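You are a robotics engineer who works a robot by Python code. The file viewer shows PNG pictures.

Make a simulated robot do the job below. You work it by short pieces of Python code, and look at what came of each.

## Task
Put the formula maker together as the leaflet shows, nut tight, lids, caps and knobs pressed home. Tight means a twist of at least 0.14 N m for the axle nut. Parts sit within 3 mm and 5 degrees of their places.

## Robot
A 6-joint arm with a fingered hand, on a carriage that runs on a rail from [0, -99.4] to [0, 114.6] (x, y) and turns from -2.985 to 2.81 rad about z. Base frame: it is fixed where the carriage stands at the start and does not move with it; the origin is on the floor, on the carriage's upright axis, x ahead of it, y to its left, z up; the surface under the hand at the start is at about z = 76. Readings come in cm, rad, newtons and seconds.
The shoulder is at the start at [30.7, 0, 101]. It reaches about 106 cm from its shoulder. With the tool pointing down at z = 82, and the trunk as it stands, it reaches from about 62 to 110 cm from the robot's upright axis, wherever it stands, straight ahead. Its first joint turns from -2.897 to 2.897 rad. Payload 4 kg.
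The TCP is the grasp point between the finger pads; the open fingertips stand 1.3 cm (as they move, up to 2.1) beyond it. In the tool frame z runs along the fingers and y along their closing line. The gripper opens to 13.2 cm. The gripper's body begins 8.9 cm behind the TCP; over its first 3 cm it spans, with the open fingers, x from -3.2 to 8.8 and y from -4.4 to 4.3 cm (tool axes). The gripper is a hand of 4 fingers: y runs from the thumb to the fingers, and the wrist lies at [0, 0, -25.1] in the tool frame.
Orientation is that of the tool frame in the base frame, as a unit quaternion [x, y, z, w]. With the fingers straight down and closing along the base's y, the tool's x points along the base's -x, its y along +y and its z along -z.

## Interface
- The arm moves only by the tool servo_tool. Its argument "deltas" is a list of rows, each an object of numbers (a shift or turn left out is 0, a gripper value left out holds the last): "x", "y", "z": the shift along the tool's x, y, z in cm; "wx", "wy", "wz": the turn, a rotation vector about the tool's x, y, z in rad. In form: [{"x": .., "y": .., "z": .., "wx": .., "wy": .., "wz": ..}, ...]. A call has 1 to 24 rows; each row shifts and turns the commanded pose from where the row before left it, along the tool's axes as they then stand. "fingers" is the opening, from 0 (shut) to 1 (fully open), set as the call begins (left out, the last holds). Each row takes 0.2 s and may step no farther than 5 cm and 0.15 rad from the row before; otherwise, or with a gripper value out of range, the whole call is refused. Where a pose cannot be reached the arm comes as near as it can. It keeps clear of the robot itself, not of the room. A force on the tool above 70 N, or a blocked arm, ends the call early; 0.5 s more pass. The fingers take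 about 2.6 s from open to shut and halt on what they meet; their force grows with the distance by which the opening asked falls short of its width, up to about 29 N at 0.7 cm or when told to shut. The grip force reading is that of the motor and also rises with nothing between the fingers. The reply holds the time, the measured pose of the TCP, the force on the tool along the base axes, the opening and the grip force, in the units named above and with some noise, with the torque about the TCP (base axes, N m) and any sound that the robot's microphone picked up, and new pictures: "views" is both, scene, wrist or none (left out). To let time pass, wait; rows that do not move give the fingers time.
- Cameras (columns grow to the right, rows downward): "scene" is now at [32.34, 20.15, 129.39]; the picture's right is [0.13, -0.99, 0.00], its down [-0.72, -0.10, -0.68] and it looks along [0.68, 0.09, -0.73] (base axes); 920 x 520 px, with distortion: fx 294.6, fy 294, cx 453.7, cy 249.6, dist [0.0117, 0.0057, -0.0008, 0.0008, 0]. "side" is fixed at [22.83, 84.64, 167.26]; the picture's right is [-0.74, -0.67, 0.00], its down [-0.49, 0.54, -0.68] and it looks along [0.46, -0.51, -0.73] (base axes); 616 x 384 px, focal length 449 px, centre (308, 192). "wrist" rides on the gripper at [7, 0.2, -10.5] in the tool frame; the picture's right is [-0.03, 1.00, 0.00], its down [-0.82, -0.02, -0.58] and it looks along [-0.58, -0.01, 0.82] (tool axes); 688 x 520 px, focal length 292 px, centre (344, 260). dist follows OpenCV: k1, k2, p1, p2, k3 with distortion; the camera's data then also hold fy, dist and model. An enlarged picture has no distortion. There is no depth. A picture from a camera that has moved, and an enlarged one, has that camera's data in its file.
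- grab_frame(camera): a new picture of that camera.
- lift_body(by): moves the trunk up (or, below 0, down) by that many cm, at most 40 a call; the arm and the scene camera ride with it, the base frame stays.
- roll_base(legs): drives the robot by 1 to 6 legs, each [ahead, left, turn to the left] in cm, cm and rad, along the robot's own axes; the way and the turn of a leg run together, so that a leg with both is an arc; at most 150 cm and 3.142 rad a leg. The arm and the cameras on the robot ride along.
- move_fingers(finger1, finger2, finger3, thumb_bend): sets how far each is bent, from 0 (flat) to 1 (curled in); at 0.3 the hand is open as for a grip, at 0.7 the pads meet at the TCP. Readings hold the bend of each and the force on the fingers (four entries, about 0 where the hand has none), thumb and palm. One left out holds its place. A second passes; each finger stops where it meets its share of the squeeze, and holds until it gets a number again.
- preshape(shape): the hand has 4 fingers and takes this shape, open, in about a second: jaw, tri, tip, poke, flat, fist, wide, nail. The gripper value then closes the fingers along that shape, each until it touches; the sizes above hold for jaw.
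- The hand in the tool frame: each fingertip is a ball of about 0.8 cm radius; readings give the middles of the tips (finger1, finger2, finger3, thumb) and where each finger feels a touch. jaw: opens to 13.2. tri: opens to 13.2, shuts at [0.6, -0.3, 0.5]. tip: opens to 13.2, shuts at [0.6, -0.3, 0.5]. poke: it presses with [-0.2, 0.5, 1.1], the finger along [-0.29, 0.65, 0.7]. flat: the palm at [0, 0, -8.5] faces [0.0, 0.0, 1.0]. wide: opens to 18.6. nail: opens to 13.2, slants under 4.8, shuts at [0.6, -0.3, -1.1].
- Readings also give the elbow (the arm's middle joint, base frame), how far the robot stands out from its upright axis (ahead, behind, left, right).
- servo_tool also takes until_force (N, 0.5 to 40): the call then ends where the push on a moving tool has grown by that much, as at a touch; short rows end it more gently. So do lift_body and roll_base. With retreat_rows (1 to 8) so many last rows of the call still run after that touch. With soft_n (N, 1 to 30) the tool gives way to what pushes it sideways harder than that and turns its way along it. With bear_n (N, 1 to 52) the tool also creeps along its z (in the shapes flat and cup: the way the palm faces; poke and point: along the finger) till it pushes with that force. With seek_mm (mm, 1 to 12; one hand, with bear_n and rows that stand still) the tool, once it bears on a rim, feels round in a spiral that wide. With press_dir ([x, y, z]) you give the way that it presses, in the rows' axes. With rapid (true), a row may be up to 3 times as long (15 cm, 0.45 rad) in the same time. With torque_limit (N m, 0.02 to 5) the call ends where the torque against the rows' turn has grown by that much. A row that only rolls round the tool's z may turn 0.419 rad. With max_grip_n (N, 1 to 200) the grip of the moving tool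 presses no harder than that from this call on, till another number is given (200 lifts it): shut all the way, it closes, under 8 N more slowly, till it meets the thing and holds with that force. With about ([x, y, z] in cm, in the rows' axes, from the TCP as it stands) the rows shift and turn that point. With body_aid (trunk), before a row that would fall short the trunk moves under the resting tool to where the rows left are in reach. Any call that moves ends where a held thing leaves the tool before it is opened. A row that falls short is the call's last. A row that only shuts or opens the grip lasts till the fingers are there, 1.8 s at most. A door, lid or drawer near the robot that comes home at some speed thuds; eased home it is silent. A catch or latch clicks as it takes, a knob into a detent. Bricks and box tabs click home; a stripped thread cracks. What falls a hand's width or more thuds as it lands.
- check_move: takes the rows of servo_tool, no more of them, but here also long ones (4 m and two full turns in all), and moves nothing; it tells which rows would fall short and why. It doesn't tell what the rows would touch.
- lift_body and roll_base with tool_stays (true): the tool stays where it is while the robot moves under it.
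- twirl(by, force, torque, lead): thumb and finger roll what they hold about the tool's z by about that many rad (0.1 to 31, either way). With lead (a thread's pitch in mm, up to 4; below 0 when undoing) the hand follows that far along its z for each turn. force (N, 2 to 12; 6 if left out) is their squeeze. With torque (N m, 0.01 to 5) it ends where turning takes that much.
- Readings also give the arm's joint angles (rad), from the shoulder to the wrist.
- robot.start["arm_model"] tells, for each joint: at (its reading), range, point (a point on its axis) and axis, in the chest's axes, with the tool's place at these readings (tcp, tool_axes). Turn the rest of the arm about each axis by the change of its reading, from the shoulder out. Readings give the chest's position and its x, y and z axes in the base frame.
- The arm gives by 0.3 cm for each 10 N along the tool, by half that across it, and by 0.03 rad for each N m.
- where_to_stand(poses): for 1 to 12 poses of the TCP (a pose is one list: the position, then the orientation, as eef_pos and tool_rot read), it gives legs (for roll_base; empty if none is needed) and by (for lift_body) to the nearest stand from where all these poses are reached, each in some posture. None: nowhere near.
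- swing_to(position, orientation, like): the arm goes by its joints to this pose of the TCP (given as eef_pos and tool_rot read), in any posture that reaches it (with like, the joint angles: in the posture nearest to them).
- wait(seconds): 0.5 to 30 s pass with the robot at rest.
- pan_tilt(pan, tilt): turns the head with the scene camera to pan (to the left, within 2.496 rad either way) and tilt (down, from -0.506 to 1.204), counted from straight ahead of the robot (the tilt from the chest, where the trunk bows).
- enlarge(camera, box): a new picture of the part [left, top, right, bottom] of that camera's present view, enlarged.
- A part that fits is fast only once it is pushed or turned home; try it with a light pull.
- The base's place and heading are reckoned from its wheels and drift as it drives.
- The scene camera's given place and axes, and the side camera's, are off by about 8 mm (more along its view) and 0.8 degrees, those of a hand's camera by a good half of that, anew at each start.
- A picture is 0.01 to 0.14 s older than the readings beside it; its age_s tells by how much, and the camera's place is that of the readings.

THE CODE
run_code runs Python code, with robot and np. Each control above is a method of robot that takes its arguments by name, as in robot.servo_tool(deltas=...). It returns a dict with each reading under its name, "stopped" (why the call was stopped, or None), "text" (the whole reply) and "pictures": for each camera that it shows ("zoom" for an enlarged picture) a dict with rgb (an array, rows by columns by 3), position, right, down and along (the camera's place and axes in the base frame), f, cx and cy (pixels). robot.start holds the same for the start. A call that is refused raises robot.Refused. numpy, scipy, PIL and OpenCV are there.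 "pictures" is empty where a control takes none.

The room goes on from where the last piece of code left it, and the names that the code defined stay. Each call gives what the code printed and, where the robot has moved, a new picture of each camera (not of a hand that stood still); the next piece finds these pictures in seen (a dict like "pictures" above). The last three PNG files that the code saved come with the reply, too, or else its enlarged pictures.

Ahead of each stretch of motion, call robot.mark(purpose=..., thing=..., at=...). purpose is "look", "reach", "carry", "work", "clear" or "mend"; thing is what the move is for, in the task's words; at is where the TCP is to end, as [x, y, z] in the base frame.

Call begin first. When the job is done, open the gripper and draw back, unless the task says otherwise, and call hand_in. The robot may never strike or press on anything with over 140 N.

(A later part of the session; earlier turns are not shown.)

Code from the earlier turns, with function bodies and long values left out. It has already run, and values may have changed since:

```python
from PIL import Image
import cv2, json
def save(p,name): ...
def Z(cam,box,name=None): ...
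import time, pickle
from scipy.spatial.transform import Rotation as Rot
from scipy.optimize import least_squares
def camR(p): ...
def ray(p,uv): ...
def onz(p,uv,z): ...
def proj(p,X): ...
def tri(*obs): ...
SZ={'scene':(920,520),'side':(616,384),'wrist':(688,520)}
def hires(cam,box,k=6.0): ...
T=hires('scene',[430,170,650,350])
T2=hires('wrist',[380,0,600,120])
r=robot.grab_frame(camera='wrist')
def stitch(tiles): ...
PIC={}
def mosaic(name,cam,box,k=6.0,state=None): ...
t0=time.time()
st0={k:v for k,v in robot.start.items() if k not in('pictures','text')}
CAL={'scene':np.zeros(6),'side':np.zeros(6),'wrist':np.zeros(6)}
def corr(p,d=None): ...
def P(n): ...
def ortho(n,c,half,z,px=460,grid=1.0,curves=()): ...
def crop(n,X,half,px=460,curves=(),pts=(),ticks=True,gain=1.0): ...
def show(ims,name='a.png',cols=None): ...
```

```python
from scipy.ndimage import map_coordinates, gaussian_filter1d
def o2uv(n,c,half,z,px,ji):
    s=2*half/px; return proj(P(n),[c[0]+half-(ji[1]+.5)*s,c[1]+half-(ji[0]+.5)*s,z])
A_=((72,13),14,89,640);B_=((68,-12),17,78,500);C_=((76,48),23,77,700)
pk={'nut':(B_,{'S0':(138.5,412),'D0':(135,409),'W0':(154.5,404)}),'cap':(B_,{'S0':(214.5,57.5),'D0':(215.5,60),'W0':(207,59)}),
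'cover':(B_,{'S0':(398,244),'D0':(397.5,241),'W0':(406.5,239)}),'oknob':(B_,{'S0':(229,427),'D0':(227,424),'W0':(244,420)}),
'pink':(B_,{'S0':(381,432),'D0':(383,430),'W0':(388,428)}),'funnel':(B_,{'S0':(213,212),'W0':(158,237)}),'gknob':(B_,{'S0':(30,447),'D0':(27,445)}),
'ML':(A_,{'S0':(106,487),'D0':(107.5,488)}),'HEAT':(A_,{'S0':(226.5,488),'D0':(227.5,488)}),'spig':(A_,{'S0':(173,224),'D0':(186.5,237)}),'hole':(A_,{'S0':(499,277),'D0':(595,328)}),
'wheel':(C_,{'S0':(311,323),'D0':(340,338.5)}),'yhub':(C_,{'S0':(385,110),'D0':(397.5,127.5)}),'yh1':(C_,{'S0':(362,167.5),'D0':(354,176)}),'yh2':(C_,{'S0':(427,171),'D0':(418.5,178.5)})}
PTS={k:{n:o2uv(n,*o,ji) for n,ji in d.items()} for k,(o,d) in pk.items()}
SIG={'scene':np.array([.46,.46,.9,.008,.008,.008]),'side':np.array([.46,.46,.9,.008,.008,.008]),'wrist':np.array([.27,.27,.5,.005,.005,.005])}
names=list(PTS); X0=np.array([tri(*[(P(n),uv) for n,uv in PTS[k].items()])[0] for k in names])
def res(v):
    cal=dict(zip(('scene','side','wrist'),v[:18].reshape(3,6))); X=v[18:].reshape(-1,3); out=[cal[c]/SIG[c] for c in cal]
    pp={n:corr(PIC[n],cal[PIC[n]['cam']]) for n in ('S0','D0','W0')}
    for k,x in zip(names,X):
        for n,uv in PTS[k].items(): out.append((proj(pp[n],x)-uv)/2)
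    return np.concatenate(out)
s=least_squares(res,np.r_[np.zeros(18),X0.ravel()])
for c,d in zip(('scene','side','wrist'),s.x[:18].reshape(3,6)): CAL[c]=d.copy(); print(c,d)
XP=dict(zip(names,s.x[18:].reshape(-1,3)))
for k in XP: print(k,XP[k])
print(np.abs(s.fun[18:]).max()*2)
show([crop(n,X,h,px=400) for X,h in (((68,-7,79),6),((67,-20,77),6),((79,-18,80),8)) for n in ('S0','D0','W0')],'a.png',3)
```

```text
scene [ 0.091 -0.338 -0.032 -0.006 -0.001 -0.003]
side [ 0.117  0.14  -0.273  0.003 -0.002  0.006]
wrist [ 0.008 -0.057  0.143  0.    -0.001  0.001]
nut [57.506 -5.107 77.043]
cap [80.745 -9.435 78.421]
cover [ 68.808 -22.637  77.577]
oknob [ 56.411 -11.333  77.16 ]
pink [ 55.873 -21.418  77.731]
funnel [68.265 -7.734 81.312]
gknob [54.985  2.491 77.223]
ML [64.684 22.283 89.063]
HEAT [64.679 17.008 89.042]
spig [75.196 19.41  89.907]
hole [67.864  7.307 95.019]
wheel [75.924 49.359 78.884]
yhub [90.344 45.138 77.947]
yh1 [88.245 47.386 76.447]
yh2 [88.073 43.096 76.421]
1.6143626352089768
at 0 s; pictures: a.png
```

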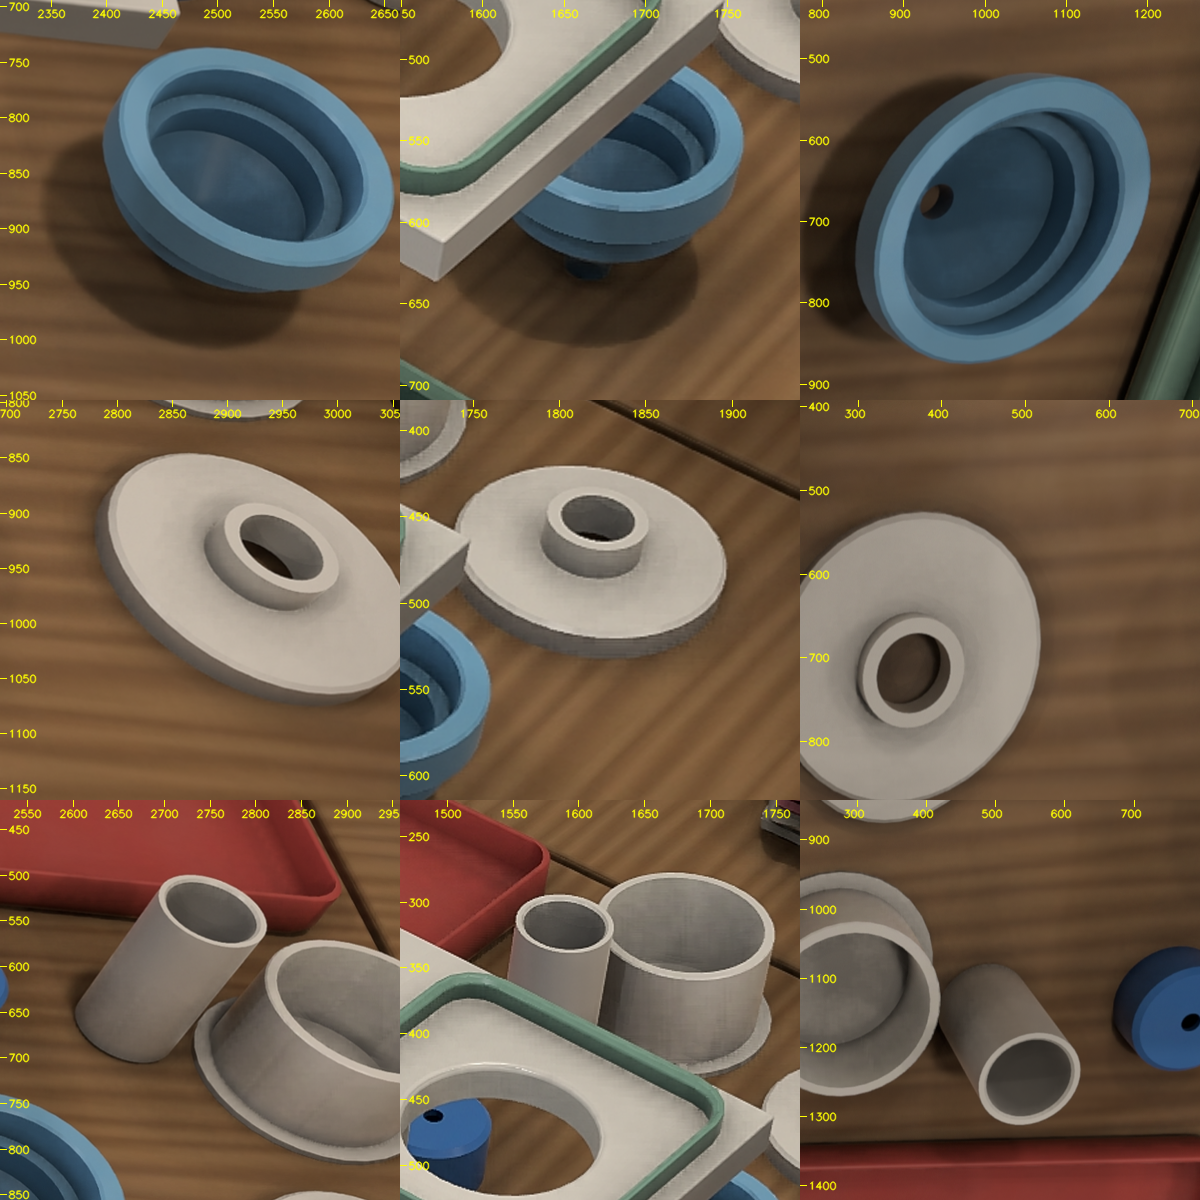

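```python
AM=robot.start['arm_model']
JI=[0,1,3,4,5,6]
JR=np.array(AM['range'])[JI]
def fk(q6,links=False):
    Tm=np.eye(4); pts=[]
    for q,i in zip(q6,JI):
        a=np.array(AM['axis'][i]);a=a/np.linalg.norm(a);p=np.array(AM['point'][i])
        pts.append(Tm[:3,:3]@p+Tm[:3,3])
        Rm=Rot.from_rotvec(a*(q-AM['at'][i])).as_matrix();A=np.eye(4);A[:3,:3]=Rm;A[:3,3]=p-Rm@p;Tm=Tm@A
    pos=Tm[:3,:3]@np.array(AM['tcp'])+Tm[:3,3]; Rm=Tm[:3,:3]@np.array(AM['tool_axes']).T
    return (pos,Rm,pts) if links else (pos,Rm)
RD=np.array([[-1,0,0],[0,1,0],[0,0,-1.]])
def Ry(yaw,tilt=0,roll=0): return Rot.from_euler('z',yaw,degrees=True).as_matrix()@Rot.from_euler('y',tilt,degrees=True).as_matrix()@Rot.from_euler('x',roll,degrees=True).as_matrix()@RD
def ik(pos,Rm,chest,q0=None):
    pc=np.array(pos)-chest
    if q0 is None: q0=np.array([-np.arctan2(pc[1],pc[0]),0.6,1.5,0,1.0,-2.3])
    def f(q):
        p,R_=fk(q); return np.r_[p-pc,20*Rot.from_matrix(R_@Rm.T).as_rotvec()]
    s=least_squares(f,q0); q=s.x; q[5]=(q[5]+np.pi)%(2*np.pi)-np.pi
    return q,np.linalg.norm(s.fun),np.min(np.minimum(q-JR[:,0],JR[:,1]-q))
parts={'ring':(56,16.3,76.5),'gknob':(55,2.5,77),'nut':(57.5,-5,77),'mesh':(56,-21.4,77),'cover':(68.8,-22.6,77),'sleeve':(80,-18,83),'filter':(91,5,83),'stir':(91,17,78),'yellow':(90.3,45,78),'glid':(90,62,78),'tank':(75.5,63,85),'cont':(61,62,84),'grid':(61,48.5,77),'tray':(61,35,77),'ML':(64.7,22.3,90),'MLup':(64.7,22.3,97),'tanktop':(75,19.4,112),'conttop':(68,7.3,113)}
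for chest in ([30.71,20,101.05],[30.71,25,101.05],[30.71,30,101.05],[30.71,28,111],[30.71,25,121]):
    print(chest)
    print('  ',{k:round(float(ik(p,Ry(0),np.array(chest))[2]),2) if ik(p,Ry(0),np.array(chest))[1]<.01 else 'X' for k,p in parts.items()})
for yaw in (0,45,90,135,180,-45,-90): print(yaw,ik((68,7,100),Ry(yaw),np.array([30.71,25,101]))[0])
q_=lambda R_: Rot.from_matrix(R_).as_quat().tolist()
r=robot.where_to_stand(poses=[list(parts[k])+q_(Ry(0)) for k in ('ring','gknob','mesh','cover','yellow','glid','cont','grid','MLup','tanktop','conttop','filter')]); print(r['text'])
show([np.zeros((8,8,3),np.uint8)])
```

```text
[30.71, 20, 101.05]
   {'ring': -0.14, 'gknob': -0.02, 'nut': 0.16, 'mesh': 0.41, 'cover': 0.59, 'sleeve': 0.77, 'filter': 1.0, 'stir': 0.92, 'yellow': 1.09, 'glid': 0.98, 'tank': 1.01, 'cont': 0.64, 'grid': 0.31, 'tray': 0.08, 'ML': 0.17, 'MLup': 0.26, 'tanktop': 0.7, 'conttop': 0.69}
[30.71, 25, 101.05]
   {'ring': -0.11, 'gknob': 0.07, 'nut': 0.27, 'mesh': 0.36, 'cover': 0.54, 'sleeve': 0.71, 'filter': 1.06, 'stir': 0.94, 'yellow': 1.02, 'glid': 1.06, 'tank': 0.88, 'cont': 0.51, 'grid': 0.21, 'tray': 0.03, 'ML': 0.17, 'MLup': 0.26, 'tanktop': 0.7, 'conttop': 0.68}
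[30.71, 30, 101.05]
   {'ring': -0.05, 'gknob': 0.17, 'nut': 0.38, 'mesh': 0.32, 'cover': 0.49, 'sleeve': 0.66, 'filter': 1.04, 'stir': 0.97, 'yellow': 0.96, 'glid': 1.13, 'tank': 0.77, 'cont': 0.4, 'grid': 0.13, 'tray': -0.0, 'ML': 0.19, 'MLup': 0.28, 'tanktop': 0.69, 'conttop': 0.68}
[30.71, 28, 111]
   {'ring': -0.04, 'gknob': 0.15, 'nut': 0.36, 'mesh': 0.33, 'cover': 0.51, 'sleeve': 0.68, 'filter': 1.07, 'stir': 0.97, 'yellow': 1.0, 'glid': 0.98, 'tank': 0.79, 'cont': 0.42, 'grid': 0.19, 'tray': 0.04, 'ML': 0.11, 'MLup': 0.15, 'tanktop': 0.63, 'conttop': 0.58}
[30.71, 25, 121]
   {'ring': 0.06, 'gknob': 0.2, 'nut': 0.39, 'mesh': 0.36, 'cover': 0.54, 'sleeve': 0.71, 'filter': 0.97, 'stir': 0.91, 'yellow': 0.89, 'glid': 0.76, 'tank': 0.9, 'cont': 0.54, 'grid': 0.34, 'tray': 0.18, 'ML': 0.11, 'MLup': 0.09, 'tanktop': 0.48, 'conttop': 0.4}
0 [ 0.45   0.095  2.069  0.     0.978 -2.021]
45 [ 0.45   0.095  2.069  0.     0.978 -2.806]
90 [0.45  0.095 2.069 0.    0.978 2.692]
135 [0.45  0.095 2.069 0.    0.978 1.907]
180 [0.45  0.095 2.069 0.    0.978 1.121]
-45 [ 0.45   0.095  2.069  0.     0.978 -1.235]
-90 [ 0.45   0.095  2.069  0.     0.978 -0.45 ]
legs: [[0.0, 22.51, 0.0], [0.0, 0.0, 0.262]]
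by: -10.0
at 0 s; pictures: scene, wrist, side, a.png
```

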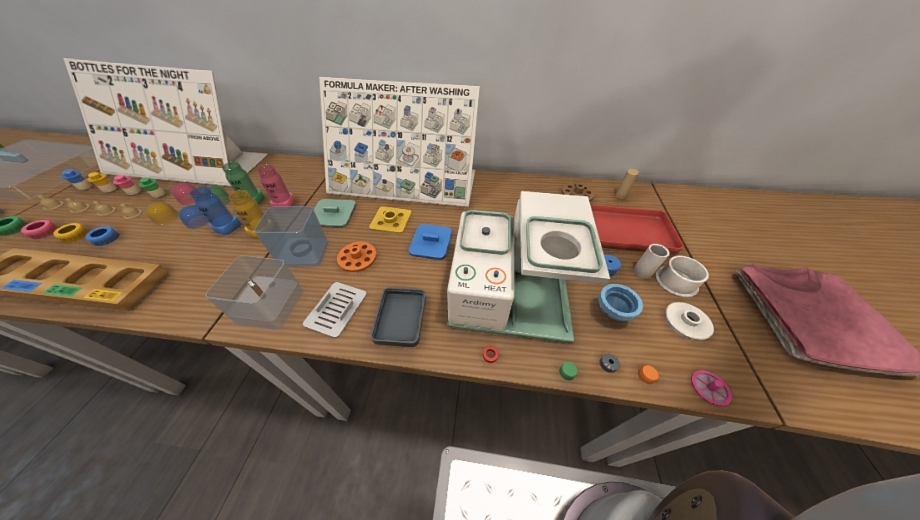

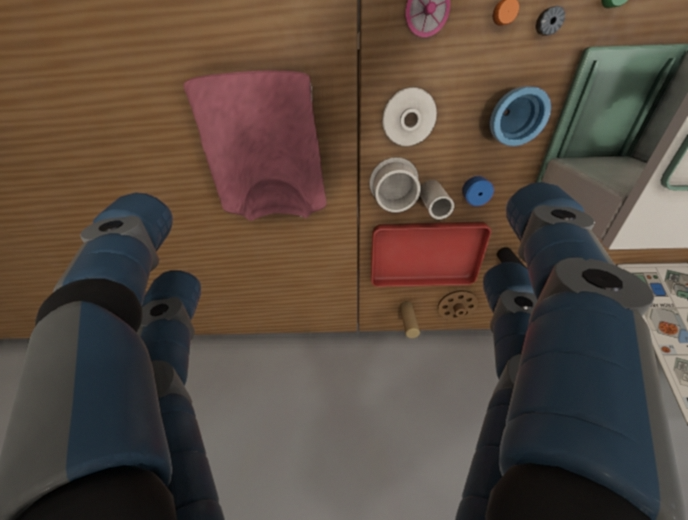

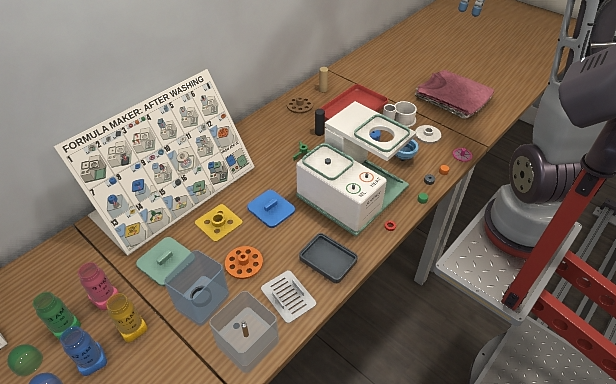

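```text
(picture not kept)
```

```python
show([crop(n,X,h,px=600,gain=1.3) for X,h in (((61,35,77),7.5),((61,48.5,77),7.5)) for n in ('S0','D0')],'a.png',2)
show([crop(n,(67,7,77),11,px=600,gain=1.3) for n in ('S0','W0')],'b.png')
p=Z('scene',[348,98,374,130]);p2=Z('scene',[372,100,398,132]);p3=Z('scene',[420,166,446,200]);p4=Z('scene',[420,132,446,166])
ims=[]
for p in (p,p2,p3,p4):
    h,w=p['rgb'].shape[:2]; ims.append(cv2.resize(p['rgb'][:,w//2-h//2:w//2+h//2],(600,600),interpolation=cv2.INTER_CUBIC))
show(ims,'c.png',2)
```

```text
at 0 s; pictures: a.png, b.png, c.png
```

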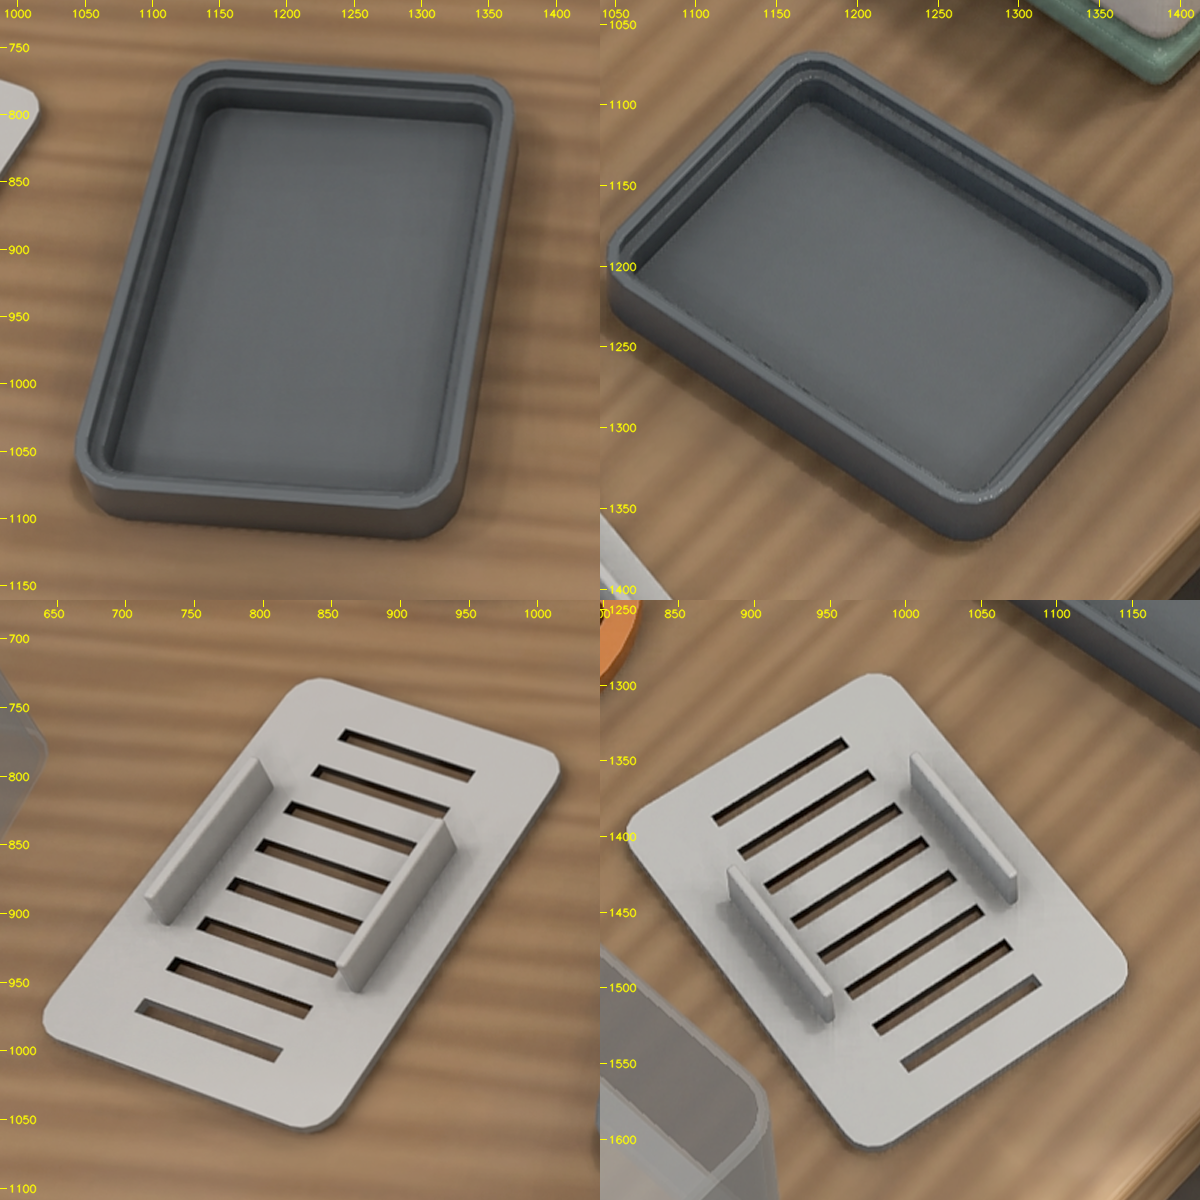

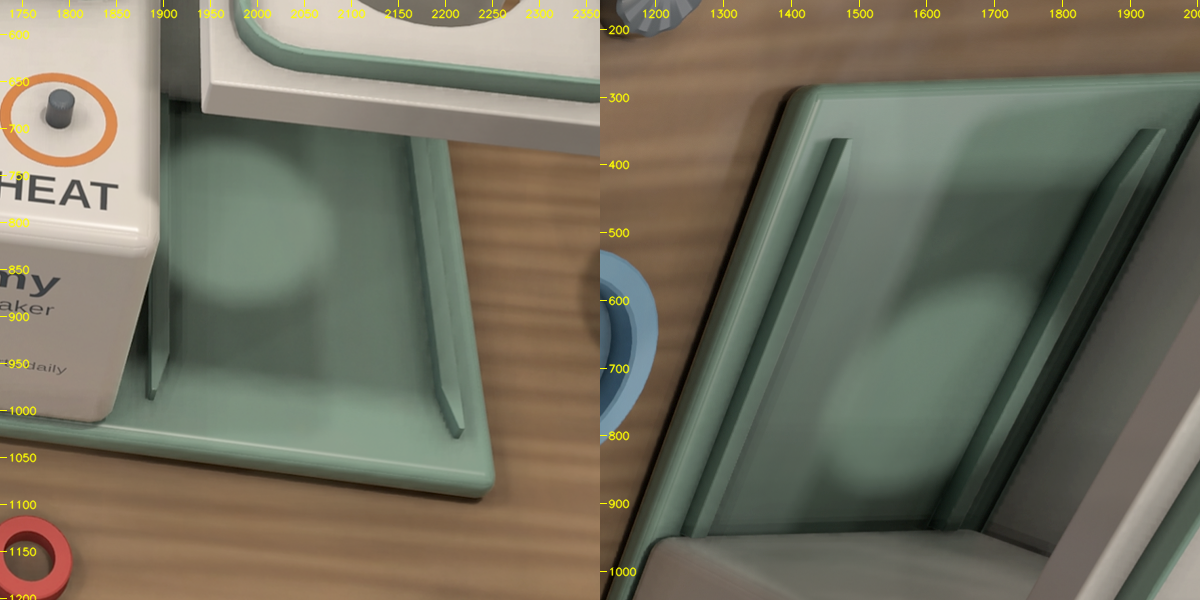

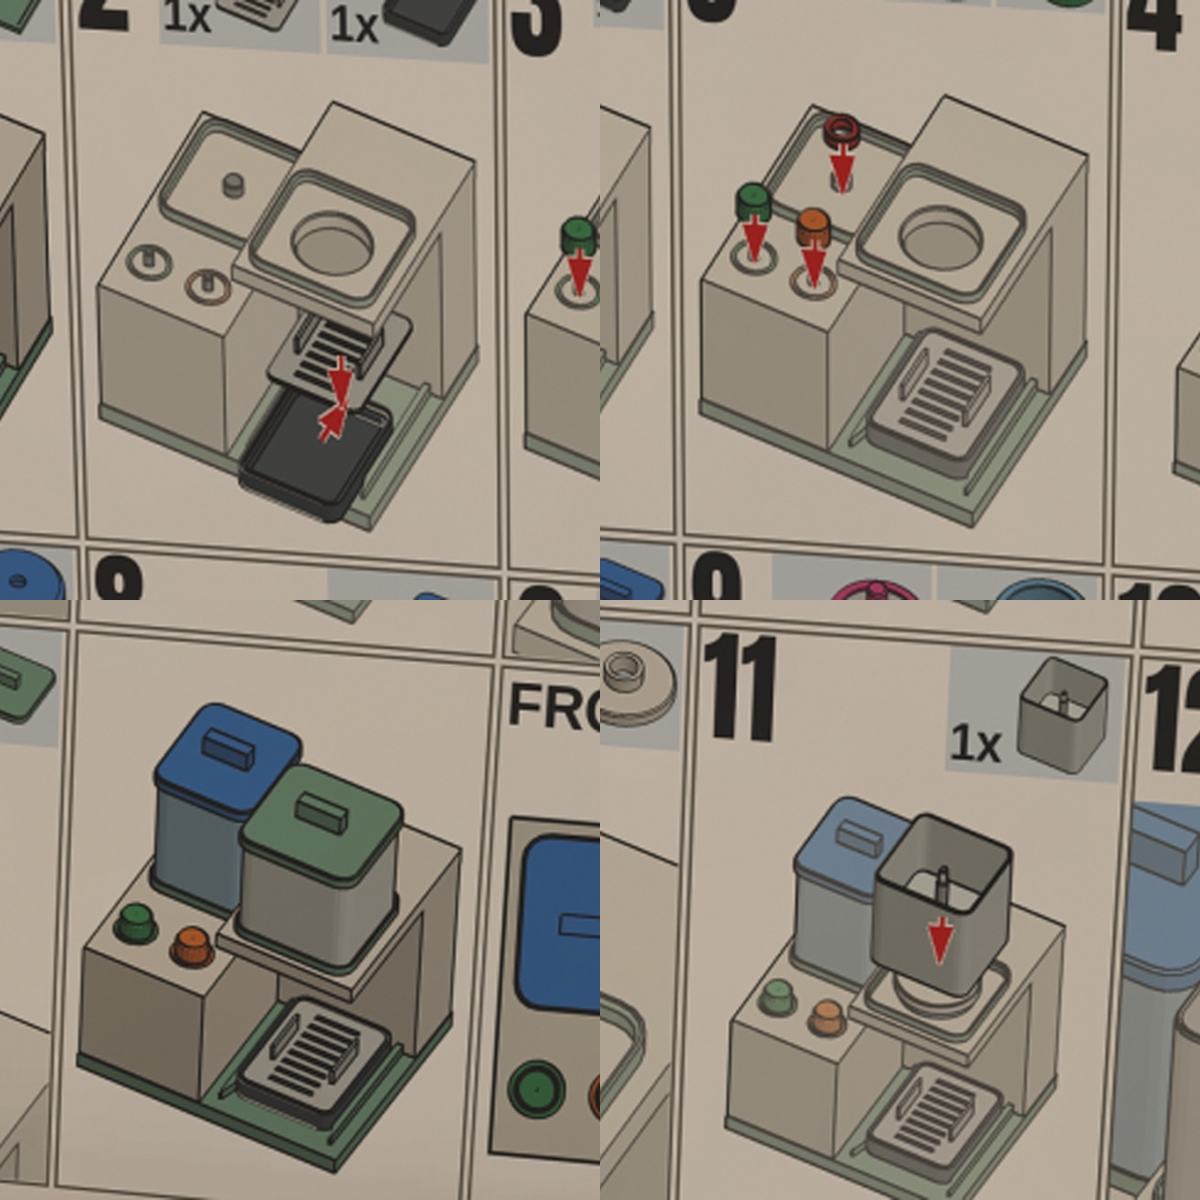

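```python
class G(dict):
    __getattr__=dict.__getitem__
PR=G()
def circ(x,y,z,r,n=72):
    a=np.arange(n)*2*np.pi/n; N=np.stack([np.cos(a),np.sin(a),0*a],1)
    return np.array([x,y,z])+r*N,np.stack([-np.sin(a),np.cos(a),0*a],1),N
def rrect(x,y,z,L,W,rc,yaw,n=16,corners=True):
    pts=[];Ns=[];t=(np.arange(n)+.5)/n*2-1;a,b=L/2-rc,W/2-rc
    for k,(nx,ny) in enumerate(((1,0),(0,1),(-1,0),(0,-1))):
        if nx: p=np.stack([np.full(n,nx*L/2),nx*t*b],1)
        else: p=np.stack([-ny*t*a,np.full(n,ny*W/2)],1)
        pts.append(p);Ns.append(np.tile([nx,ny],(n,1)))
        if corners:
            an=(k+(np.arange(4)+.5)/4)*np.pi/2; N=np.stack([np.cos(an),np.sin(an)],1)
            pts.append(np.sign(N)*[a,b]+rc*N);Ns.append(N)
    p=np.vstack(pts);N=np.vstack(Ns).astype(float);c,s=np.cos(np.radians(yaw)),np.sin(np.radians(yaw));M=np.array([[c,s],[-s,c]])
    p=p@M;N=N@M;z0=np.zeros(len(p))
    return np.c_[p+[x,y],z0+z],np.c_[-N[:,1],N[:,0],z0],np.c_[N,z0]
def seg(a,b,n=20):
    a=np.array(a,float);b=np.array(b,float);t=(np.arange(n)+.5)/n;d=(b-a)/np.linalg.norm(b-a)
    return a+t[:,None]*(b-a),np.tile(d,(n,1)),np.zeros((n,3))
class F:
    # fn(PR)->(points,tangents,outward normals); vis: all/near/far ; keep(points)->mask ; tool: points are in the tool frame
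    def __init__(s,fn,pics,vis='all',keep=None,tool=False,wt=1.0,pol=None): s.fn=fn;s.pics=pics.split() if isinstance(pics,str) else list(pics);s.vis=vis;s.keep=keep;s.tool=tool;s.wt=wt;s.pol=pol;s.obs={}
    def geo(s,pr,n):
        X,T,N=s.fn(pr)
        if s.tool:
            t,R_=tcp_of(n); X=X@R_.T+t;T=T@R_.T;N=N@R_.T
        return X,T,N
    def mask(s,pr,n,p):
        X,T,N=s.geo(pr,n); v=p['position']-X; v/=np.linalg.norm(v,axis=1)[:,None]; d=(v*N).sum(1)
        m={'all':d>-9,'near':d>0.05,'far':d<-0.05}[s.vis]
        if s.keep is not None: m&=s.keep(s.fn(pr)[0])
        return m
def find_edges(f,n,w,thr=2.0):
    p=P(n);X,T,N=f.geo(PR,n);m=f.mask(PR,n,p)
    uv=proj(p,X);t=proj(p,X+0.01*T)-uv;t/=np.linalg.norm(t,axis=1)[:,None]+1e-12;nr=np.c_[-t[:,1],t[:,0]]
    H,W=p['rgb'].shape[:2]; m&=(uv[:,0]>w+3)&(uv[:,0]<W-w-4)&(uv[:,1]>w+3)&(uv[:,1]<H-w-4)
    idx=np.where(m)[0]
    if len(idx)==0: f.obs[n]=(idx,np.zeros((0,2)),np.zeros((0,2)));return
    ss=np.arange(-w-3,w+3.01,0.5)
    prof=0
    for o in (-2,-1,0,1,2):
        q=(uv[idx,None,:]+ss[None,:,None]*nr[idx,None,:]+o*t[idx,None,:]).astype(np.float32)
        prof=prof+cv2.remap(p['rgb'],q[...,0],q[...,1],cv2.INTER_LINEAR).astype(np.float32)/5
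    g3=gaussian_filter1d(prof,2.0,axis=1,order=1)*2; g=np.linalg.norm(g3,axis=2)
    if f.pol is not None:   # colour change going outward
        sg=np.sign(((proj(p,X+0.01*N)-uv)*nr).sum(1))[idx]; pv=np.array(f.pol,float); pv/=np.linalg.norm(pv)
        g=np.maximum(0,(g3@pv)*sg[:,None])
    sc=g*np.exp(-0.5*(ss/(w*1.0))**2); pkk=np.zeros_like(g,bool); pkk[:,1:-1]=(g[:,1:-1]>=g[:,:-2])&(g[:,1:-1]>=g[:,2:]); sc[~pkk]=0; sc[:,np.abs(ss)>w]=0
    k=sc.argmax(1).clip(1,len(ss)-2);r_=np.arange(len(idx));a,b,c=g[r_,k-1],g[r_,k],g[r_,k+1]
    off=ss[k]+0.5*np.clip(0.5*(a-c)/np.minimum(a-2*b+c,-1e-6),-1,1);ok=(b>thr)&(sc.max(1)>0)
    f.obs[n]=(idx[ok],(uv[idx]+off[:,None]*nr[idx])[ok],nr[idx][ok])
def fit(feats,free,ws=(6,4,2.5),cams=(),extra=None,verbose=True,redo=True):
    free=free.split() if isinstance(free,str) else list(free)
    for w in ws:
        if redo:
            for f in feats:
                for n in f.pics: find_edges(f,n,w)
        v0=np.r_[[PR[k] for k in free],np.ravel([CAL[c] for c in cams])]; nf=len(free)
        pics={n for f in feats for n in f.pics}
        def res(v):
            pr=G(PR);pr.update(zip(free,v[:nf]));cal=dict(CAL);cal.update(zip(cams,v[nf:].reshape(-1,6)))
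            pp={n:corr(PIC[n],cal[PIC[n].get('calkey',PIC[n]['cam'])]) for n in pics};out=[]
            for f in feats:
                for n in f.pics:
                    idx,uv,nr=f.obs[n]
                    if len(idx):
                        e=((proj(pp[n],f.geo(pr,n)[0][idx])-uv)*nr).sum(1); out.append(f.wt*np.sign(e)*np.sqrt(np.log1p((e/1.0)**2))*0.5)
            out.append((v[:nf]-v0[:nf])*0.05)
            for c in cams: out.append(cal[c]/SIG[c])
            if extra: out.append(np.ravel(extra(pr,pp,cal)))
            return np.concatenate(out)
        s=least_squares(res,v0,x_scale='jac',max_nfev=40)
        PR.update(zip(free,map(float,s.x[:nf])))
        for c,d in zip(cams,s.x[nf:].reshape(-1,6)): CAL[c]=d.copy()
    if verbose:
        try: sd=np.sqrt(np.diag(np.linalg.inv(s.jac.T@s.jac)))
        except: sd=np.zeros(len(s.x))
        print(' '.join('%s=%.2f(%.2f)'%(k,PR[k],e) for k,e in zip(free,sd)))
        for i,c in enumerate(cams): print(c,np.round(CAL[c],4),np.round(sd[nf+6*i:nf+6*i+6],4))
    return s
def view(feats,n,X,half,px=460,gain=1.2,**k):
    p=P(n);cs=[f.geo(PR,n)[0][f.mask(PR,n,p)] for f in feats if n in f.pics]
    return crop(n,X,half,px=px,curves=cs,gain=gain,**k)
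def stats(feats):
    for i,f in enumerate(feats):
        o=[]
        for n in f.pics:
            idx,uv,nr=f.obs[n]; e=((proj(P(n),f.geo(PR,n)[0][idx])-uv)*nr).sum(1) if len(idx) else np.array([0.])
            o.append('%s:%d/%.1f'%(n,len(idx),np.median(np.abs(e))))
        print(i,' '.join(o),end=' | ')
    print()
def C(pre,z,r,pics,vis='all',n=72,**k): return F(lambda p:circ(p[pre+'x'],p[pre+'y'],p[z] if isinstance(z,str) else z(p),p[r] if isinstance(r,str) else r(p),n),pics,vis,**k)
def RR(pre,z,L,W,rc,pics,vis='all',**k):
    g=lambda p,a: p[a] if isinstance(a,str) else (a(p) if callable(a) else a)
    return F(lambda p:rrect(p[pre+'x'],p[pre+'y'],g(p,z),g(p,L),g(p,W),g(p,rc),p[pre+'a']),pics,vis,**k)
def setp(pre,X,**k):
    PR[pre+'x'],PR[pre+'y'],PR[pre+'z']=map(float,X); PR.update({pre+a:b for a,b in k.items()})
FE={}
setp('ML',XP['ML'],r=1.8,ri=1.5); setp('HT',XP['HEAT'])
FE['rings']=[C('ML','MLz','MLr','S0 D0',pol=(1,1,1)),C('ML','MLz','MLri','S0 D0',pol=(-1,-1,-1)),C('HT','MLz','MLr','S0 D0',pol=(1,1,1)),C('HT','MLz','MLri','S0 D0',pol=(-1,-1,-1))]
fit(FE['rings'],'MLx MLy MLz MLr MLri HTx HTy')
setp('ho',XP['hole'],r=3.15); FE['hole']=[C('ho','hoz','hor','S0 D0','near',pol=(1,1,1)),C('ho','hoz','hor','S0 D0','far',pol=(1,1,1))]
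fit(FE['hole'],'hox hoy hoz hor')
setp('cv',XP['cover'],ri=1.1,ro=1.5,R=3.9,z1=76.4); FE['cover']=[C('cv','cvz','cvri','S0 D0 W0',pol=(1,1,1)),C('cv','cvz','cvro','S0 D0 W0','near',pol=(-1,-1,-1)),C('cv','cvz1','cvR','S0 D0 W0','far',pol=(-1,-1,-1))]
fit(FE['cover'],'cvx cvy cvz cvri cvro cvR cvz1',ws=(10,6,3))
X=tri((P('S0'),(2753,538)),(P('D0'),(1590,316)),(P('W0'),(551,1245)))[0];setp('sl',X,ri=1.5,ro=1.75)
FE['sleeve']=[C('sl','slz','slri','S0 D0 W0',pol=(1,1,1)),C('sl','slz','slro','S0 D0 W0',pol=(-1,-1,-1))]
fit(FE['sleeve'],'slx sly slz slri slro')
setp('wh',XP['wheel'],ri=0.6,R=4.4,z1=77.1); FE['wheel']=[C('wh','whz','whri','S0 D0',n=36,pol=(1,0.3,0)),C('wh','whz1','whR','S0 D0','far',pol=(-1,0,0.3))]
fit(FE['wheel'],'whx why whz whri whR whz1',ws=(10,6,3))
setp('ye',XP['yhub'],ri=1.3,L=9.3,W=9.1,rc=0.8,a=-2.5,z1=76.4); FE['yellow']=[C('ye','yez','yeri','S0 D0',pol=(1,1,0)),RR('ye','yez1','yeL','yeW','yerc','S0 D0',pol=(-1,-1,0.3))]
fit(FE['yellow'],'yex yey yez yeri yeL yeW yerc yea yez1',ws=(10,6,3))
setp('gr',(61.5,48.7,76.5),L=11.2,W=8.2,rc=1.0,a=-11.5); FE['grid']=[RR('gr','grz','grL','grW','grrc','S0 D0',pol=(-1,-1,-1))]
fit(FE['grid'],'grx gry grz grL grW grrc gra',ws=(12,6,3))
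setp('tr',(61.3,35,77.6),L=11.9,W=8.8,rc=1.3,a=3,Li=11.3,Wi=8.2,zb=76.1); FE['tray']=[RR('tr','trz','trLi','trWi',lambda p:p.trrc-.3,'S0 D0','far',pol=(1,1,1)),RR('tr','trz','trL','trW','trrc','S0 D0','near',pol=(-1,-1,-1)),RR('tr','trz','trL','trW','trrc','S0 D0','far',pol=(1,0,-1))]
fit(FE['tray'],'trx try trz trL trW trrc tra trLi trWi',ws=(10,6,3))
show([view(FE[k],n,X,h,px=380) for k,X,h in (('tray',(61,35,77),7.5),('grid',(61,48.5,77),7.5),('yellow',XP['yhub'],7),('wheel',XP['wheel'],6),('cover',XP['cover'],5),('hole',XP['hole'],5)) for n in ('S0','D0')],'a.png',4)
```

```text
MLx=64.70(0.01) MLy=22.29(0.01) MLz=89.07(0.01) MLr=1.82(0.00) MLri=1.46(0.00) HTx=64.67(0.01) HTy=17.04(0.01)
hox=67.87(0.03) hoy=7.29(0.02) hoz=94.90(0.03) hor=3.16(0.01)
cvx=68.81(0.01) cvy=-22.55(0.01) cvz=77.68(0.01) cvri=1.11(0.01) cvro=1.52(0.01) cvR=4.13(0.01) cvz1=76.39(0.03)
slx=80.90(0.01) sly=-17.43(0.01) slz=83.19(0.01) slri=1.61(0.01) slro=1.93(0.01)
whx=75.95(0.02) why=49.35(0.01) whz=78.92(0.03) whri=0.60(0.01) whR=4.53(0.02) whz1=76.92(0.04)
yex=90.33(0.02) yey=45.16(0.01) yez=77.95(0.02) yeri=1.28(0.01) yeL=9.34(0.03) yeW=9.30(0.02) yerc=0.86(0.07) yea=-2.87(0.22) yez1=76.44(0.02)
grx=61.75(0.01) gry=48.69(0.01) grz=76.42(0.02) grL=11.38(0.02) grW=8.32(0.02) grrc=0.89(0.06) gra=-11.83(0.16)
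trx=61.49(0.02) try=34.88(0.01) trz=77.81(0.02) trL=12.15(0.02) trW=9.07(0.02) trrc=1.29(0.06) tra=3.56(0.14) trLi=10.53(0.05) trWi=8.48(0.03)
at 0 s; pictures: a.png
```

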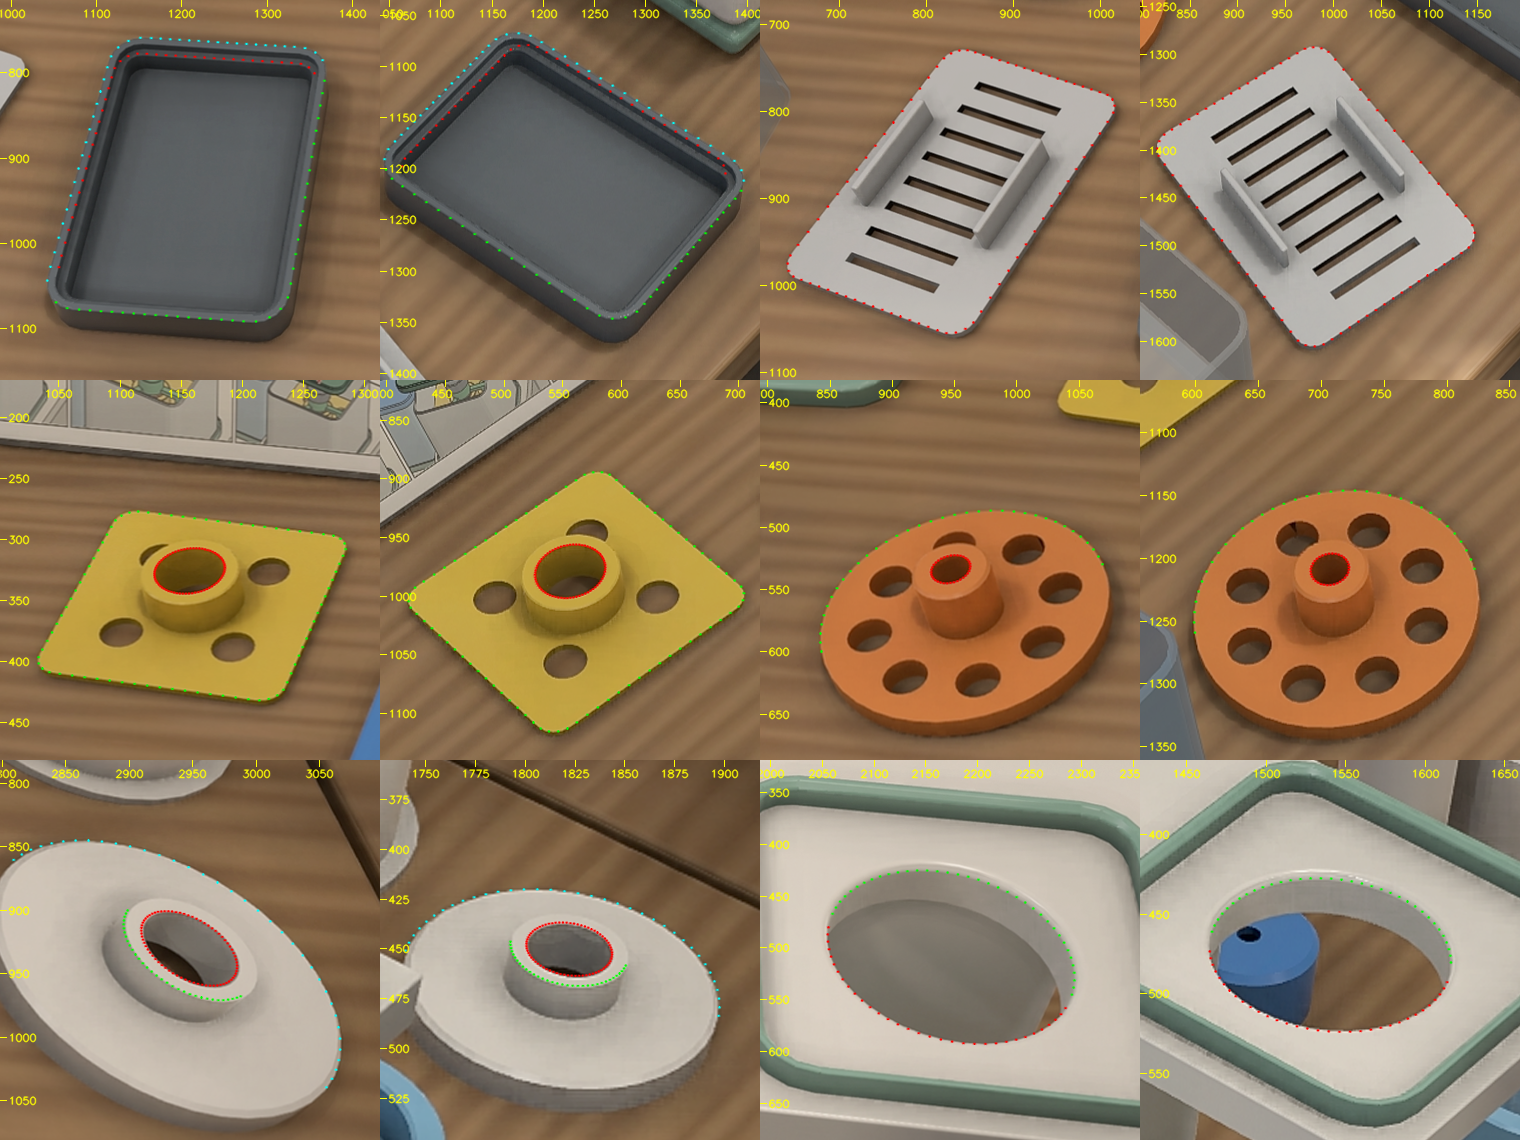

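```python
show([crop(n,X,h,px=300,gain=1.3) for n in ('S0','D0') for X,h in (((56,16.3,76.5),2.2),(XP['gknob'],2.4),(XP['oknob'],2.4),(XP['nut'],2.4),(XP['pink'],4))]+[crop('S0',XP['spig'],2,px=300),crop('S0',XP['ML']+[0,0,.5],2,px=300)]+[crop('W0',X,h,px=300,gain=1.3) for X,h in ((XP['oknob'],2.4),(XP['nut'],2.4),(XP['cap'],3))],'a.png',5)
show([crop(n,X,h,px=640,gain=1.3) for X,h in (((61,62,81),9.5),((75.5,63,81),9.5)) for n in ('S0','D0')],'b.png',2)
show([crop('D0',(92,18,78),6,px=500,gain=1.3),crop('D0',(93,5,80),7,px=500,gain=1.3),crop('W0',(93,5,80),7,px=500,gain=1.3)],'c.png')
```

```text
at 0 s; pictures: a.png, b.png, c.png
```

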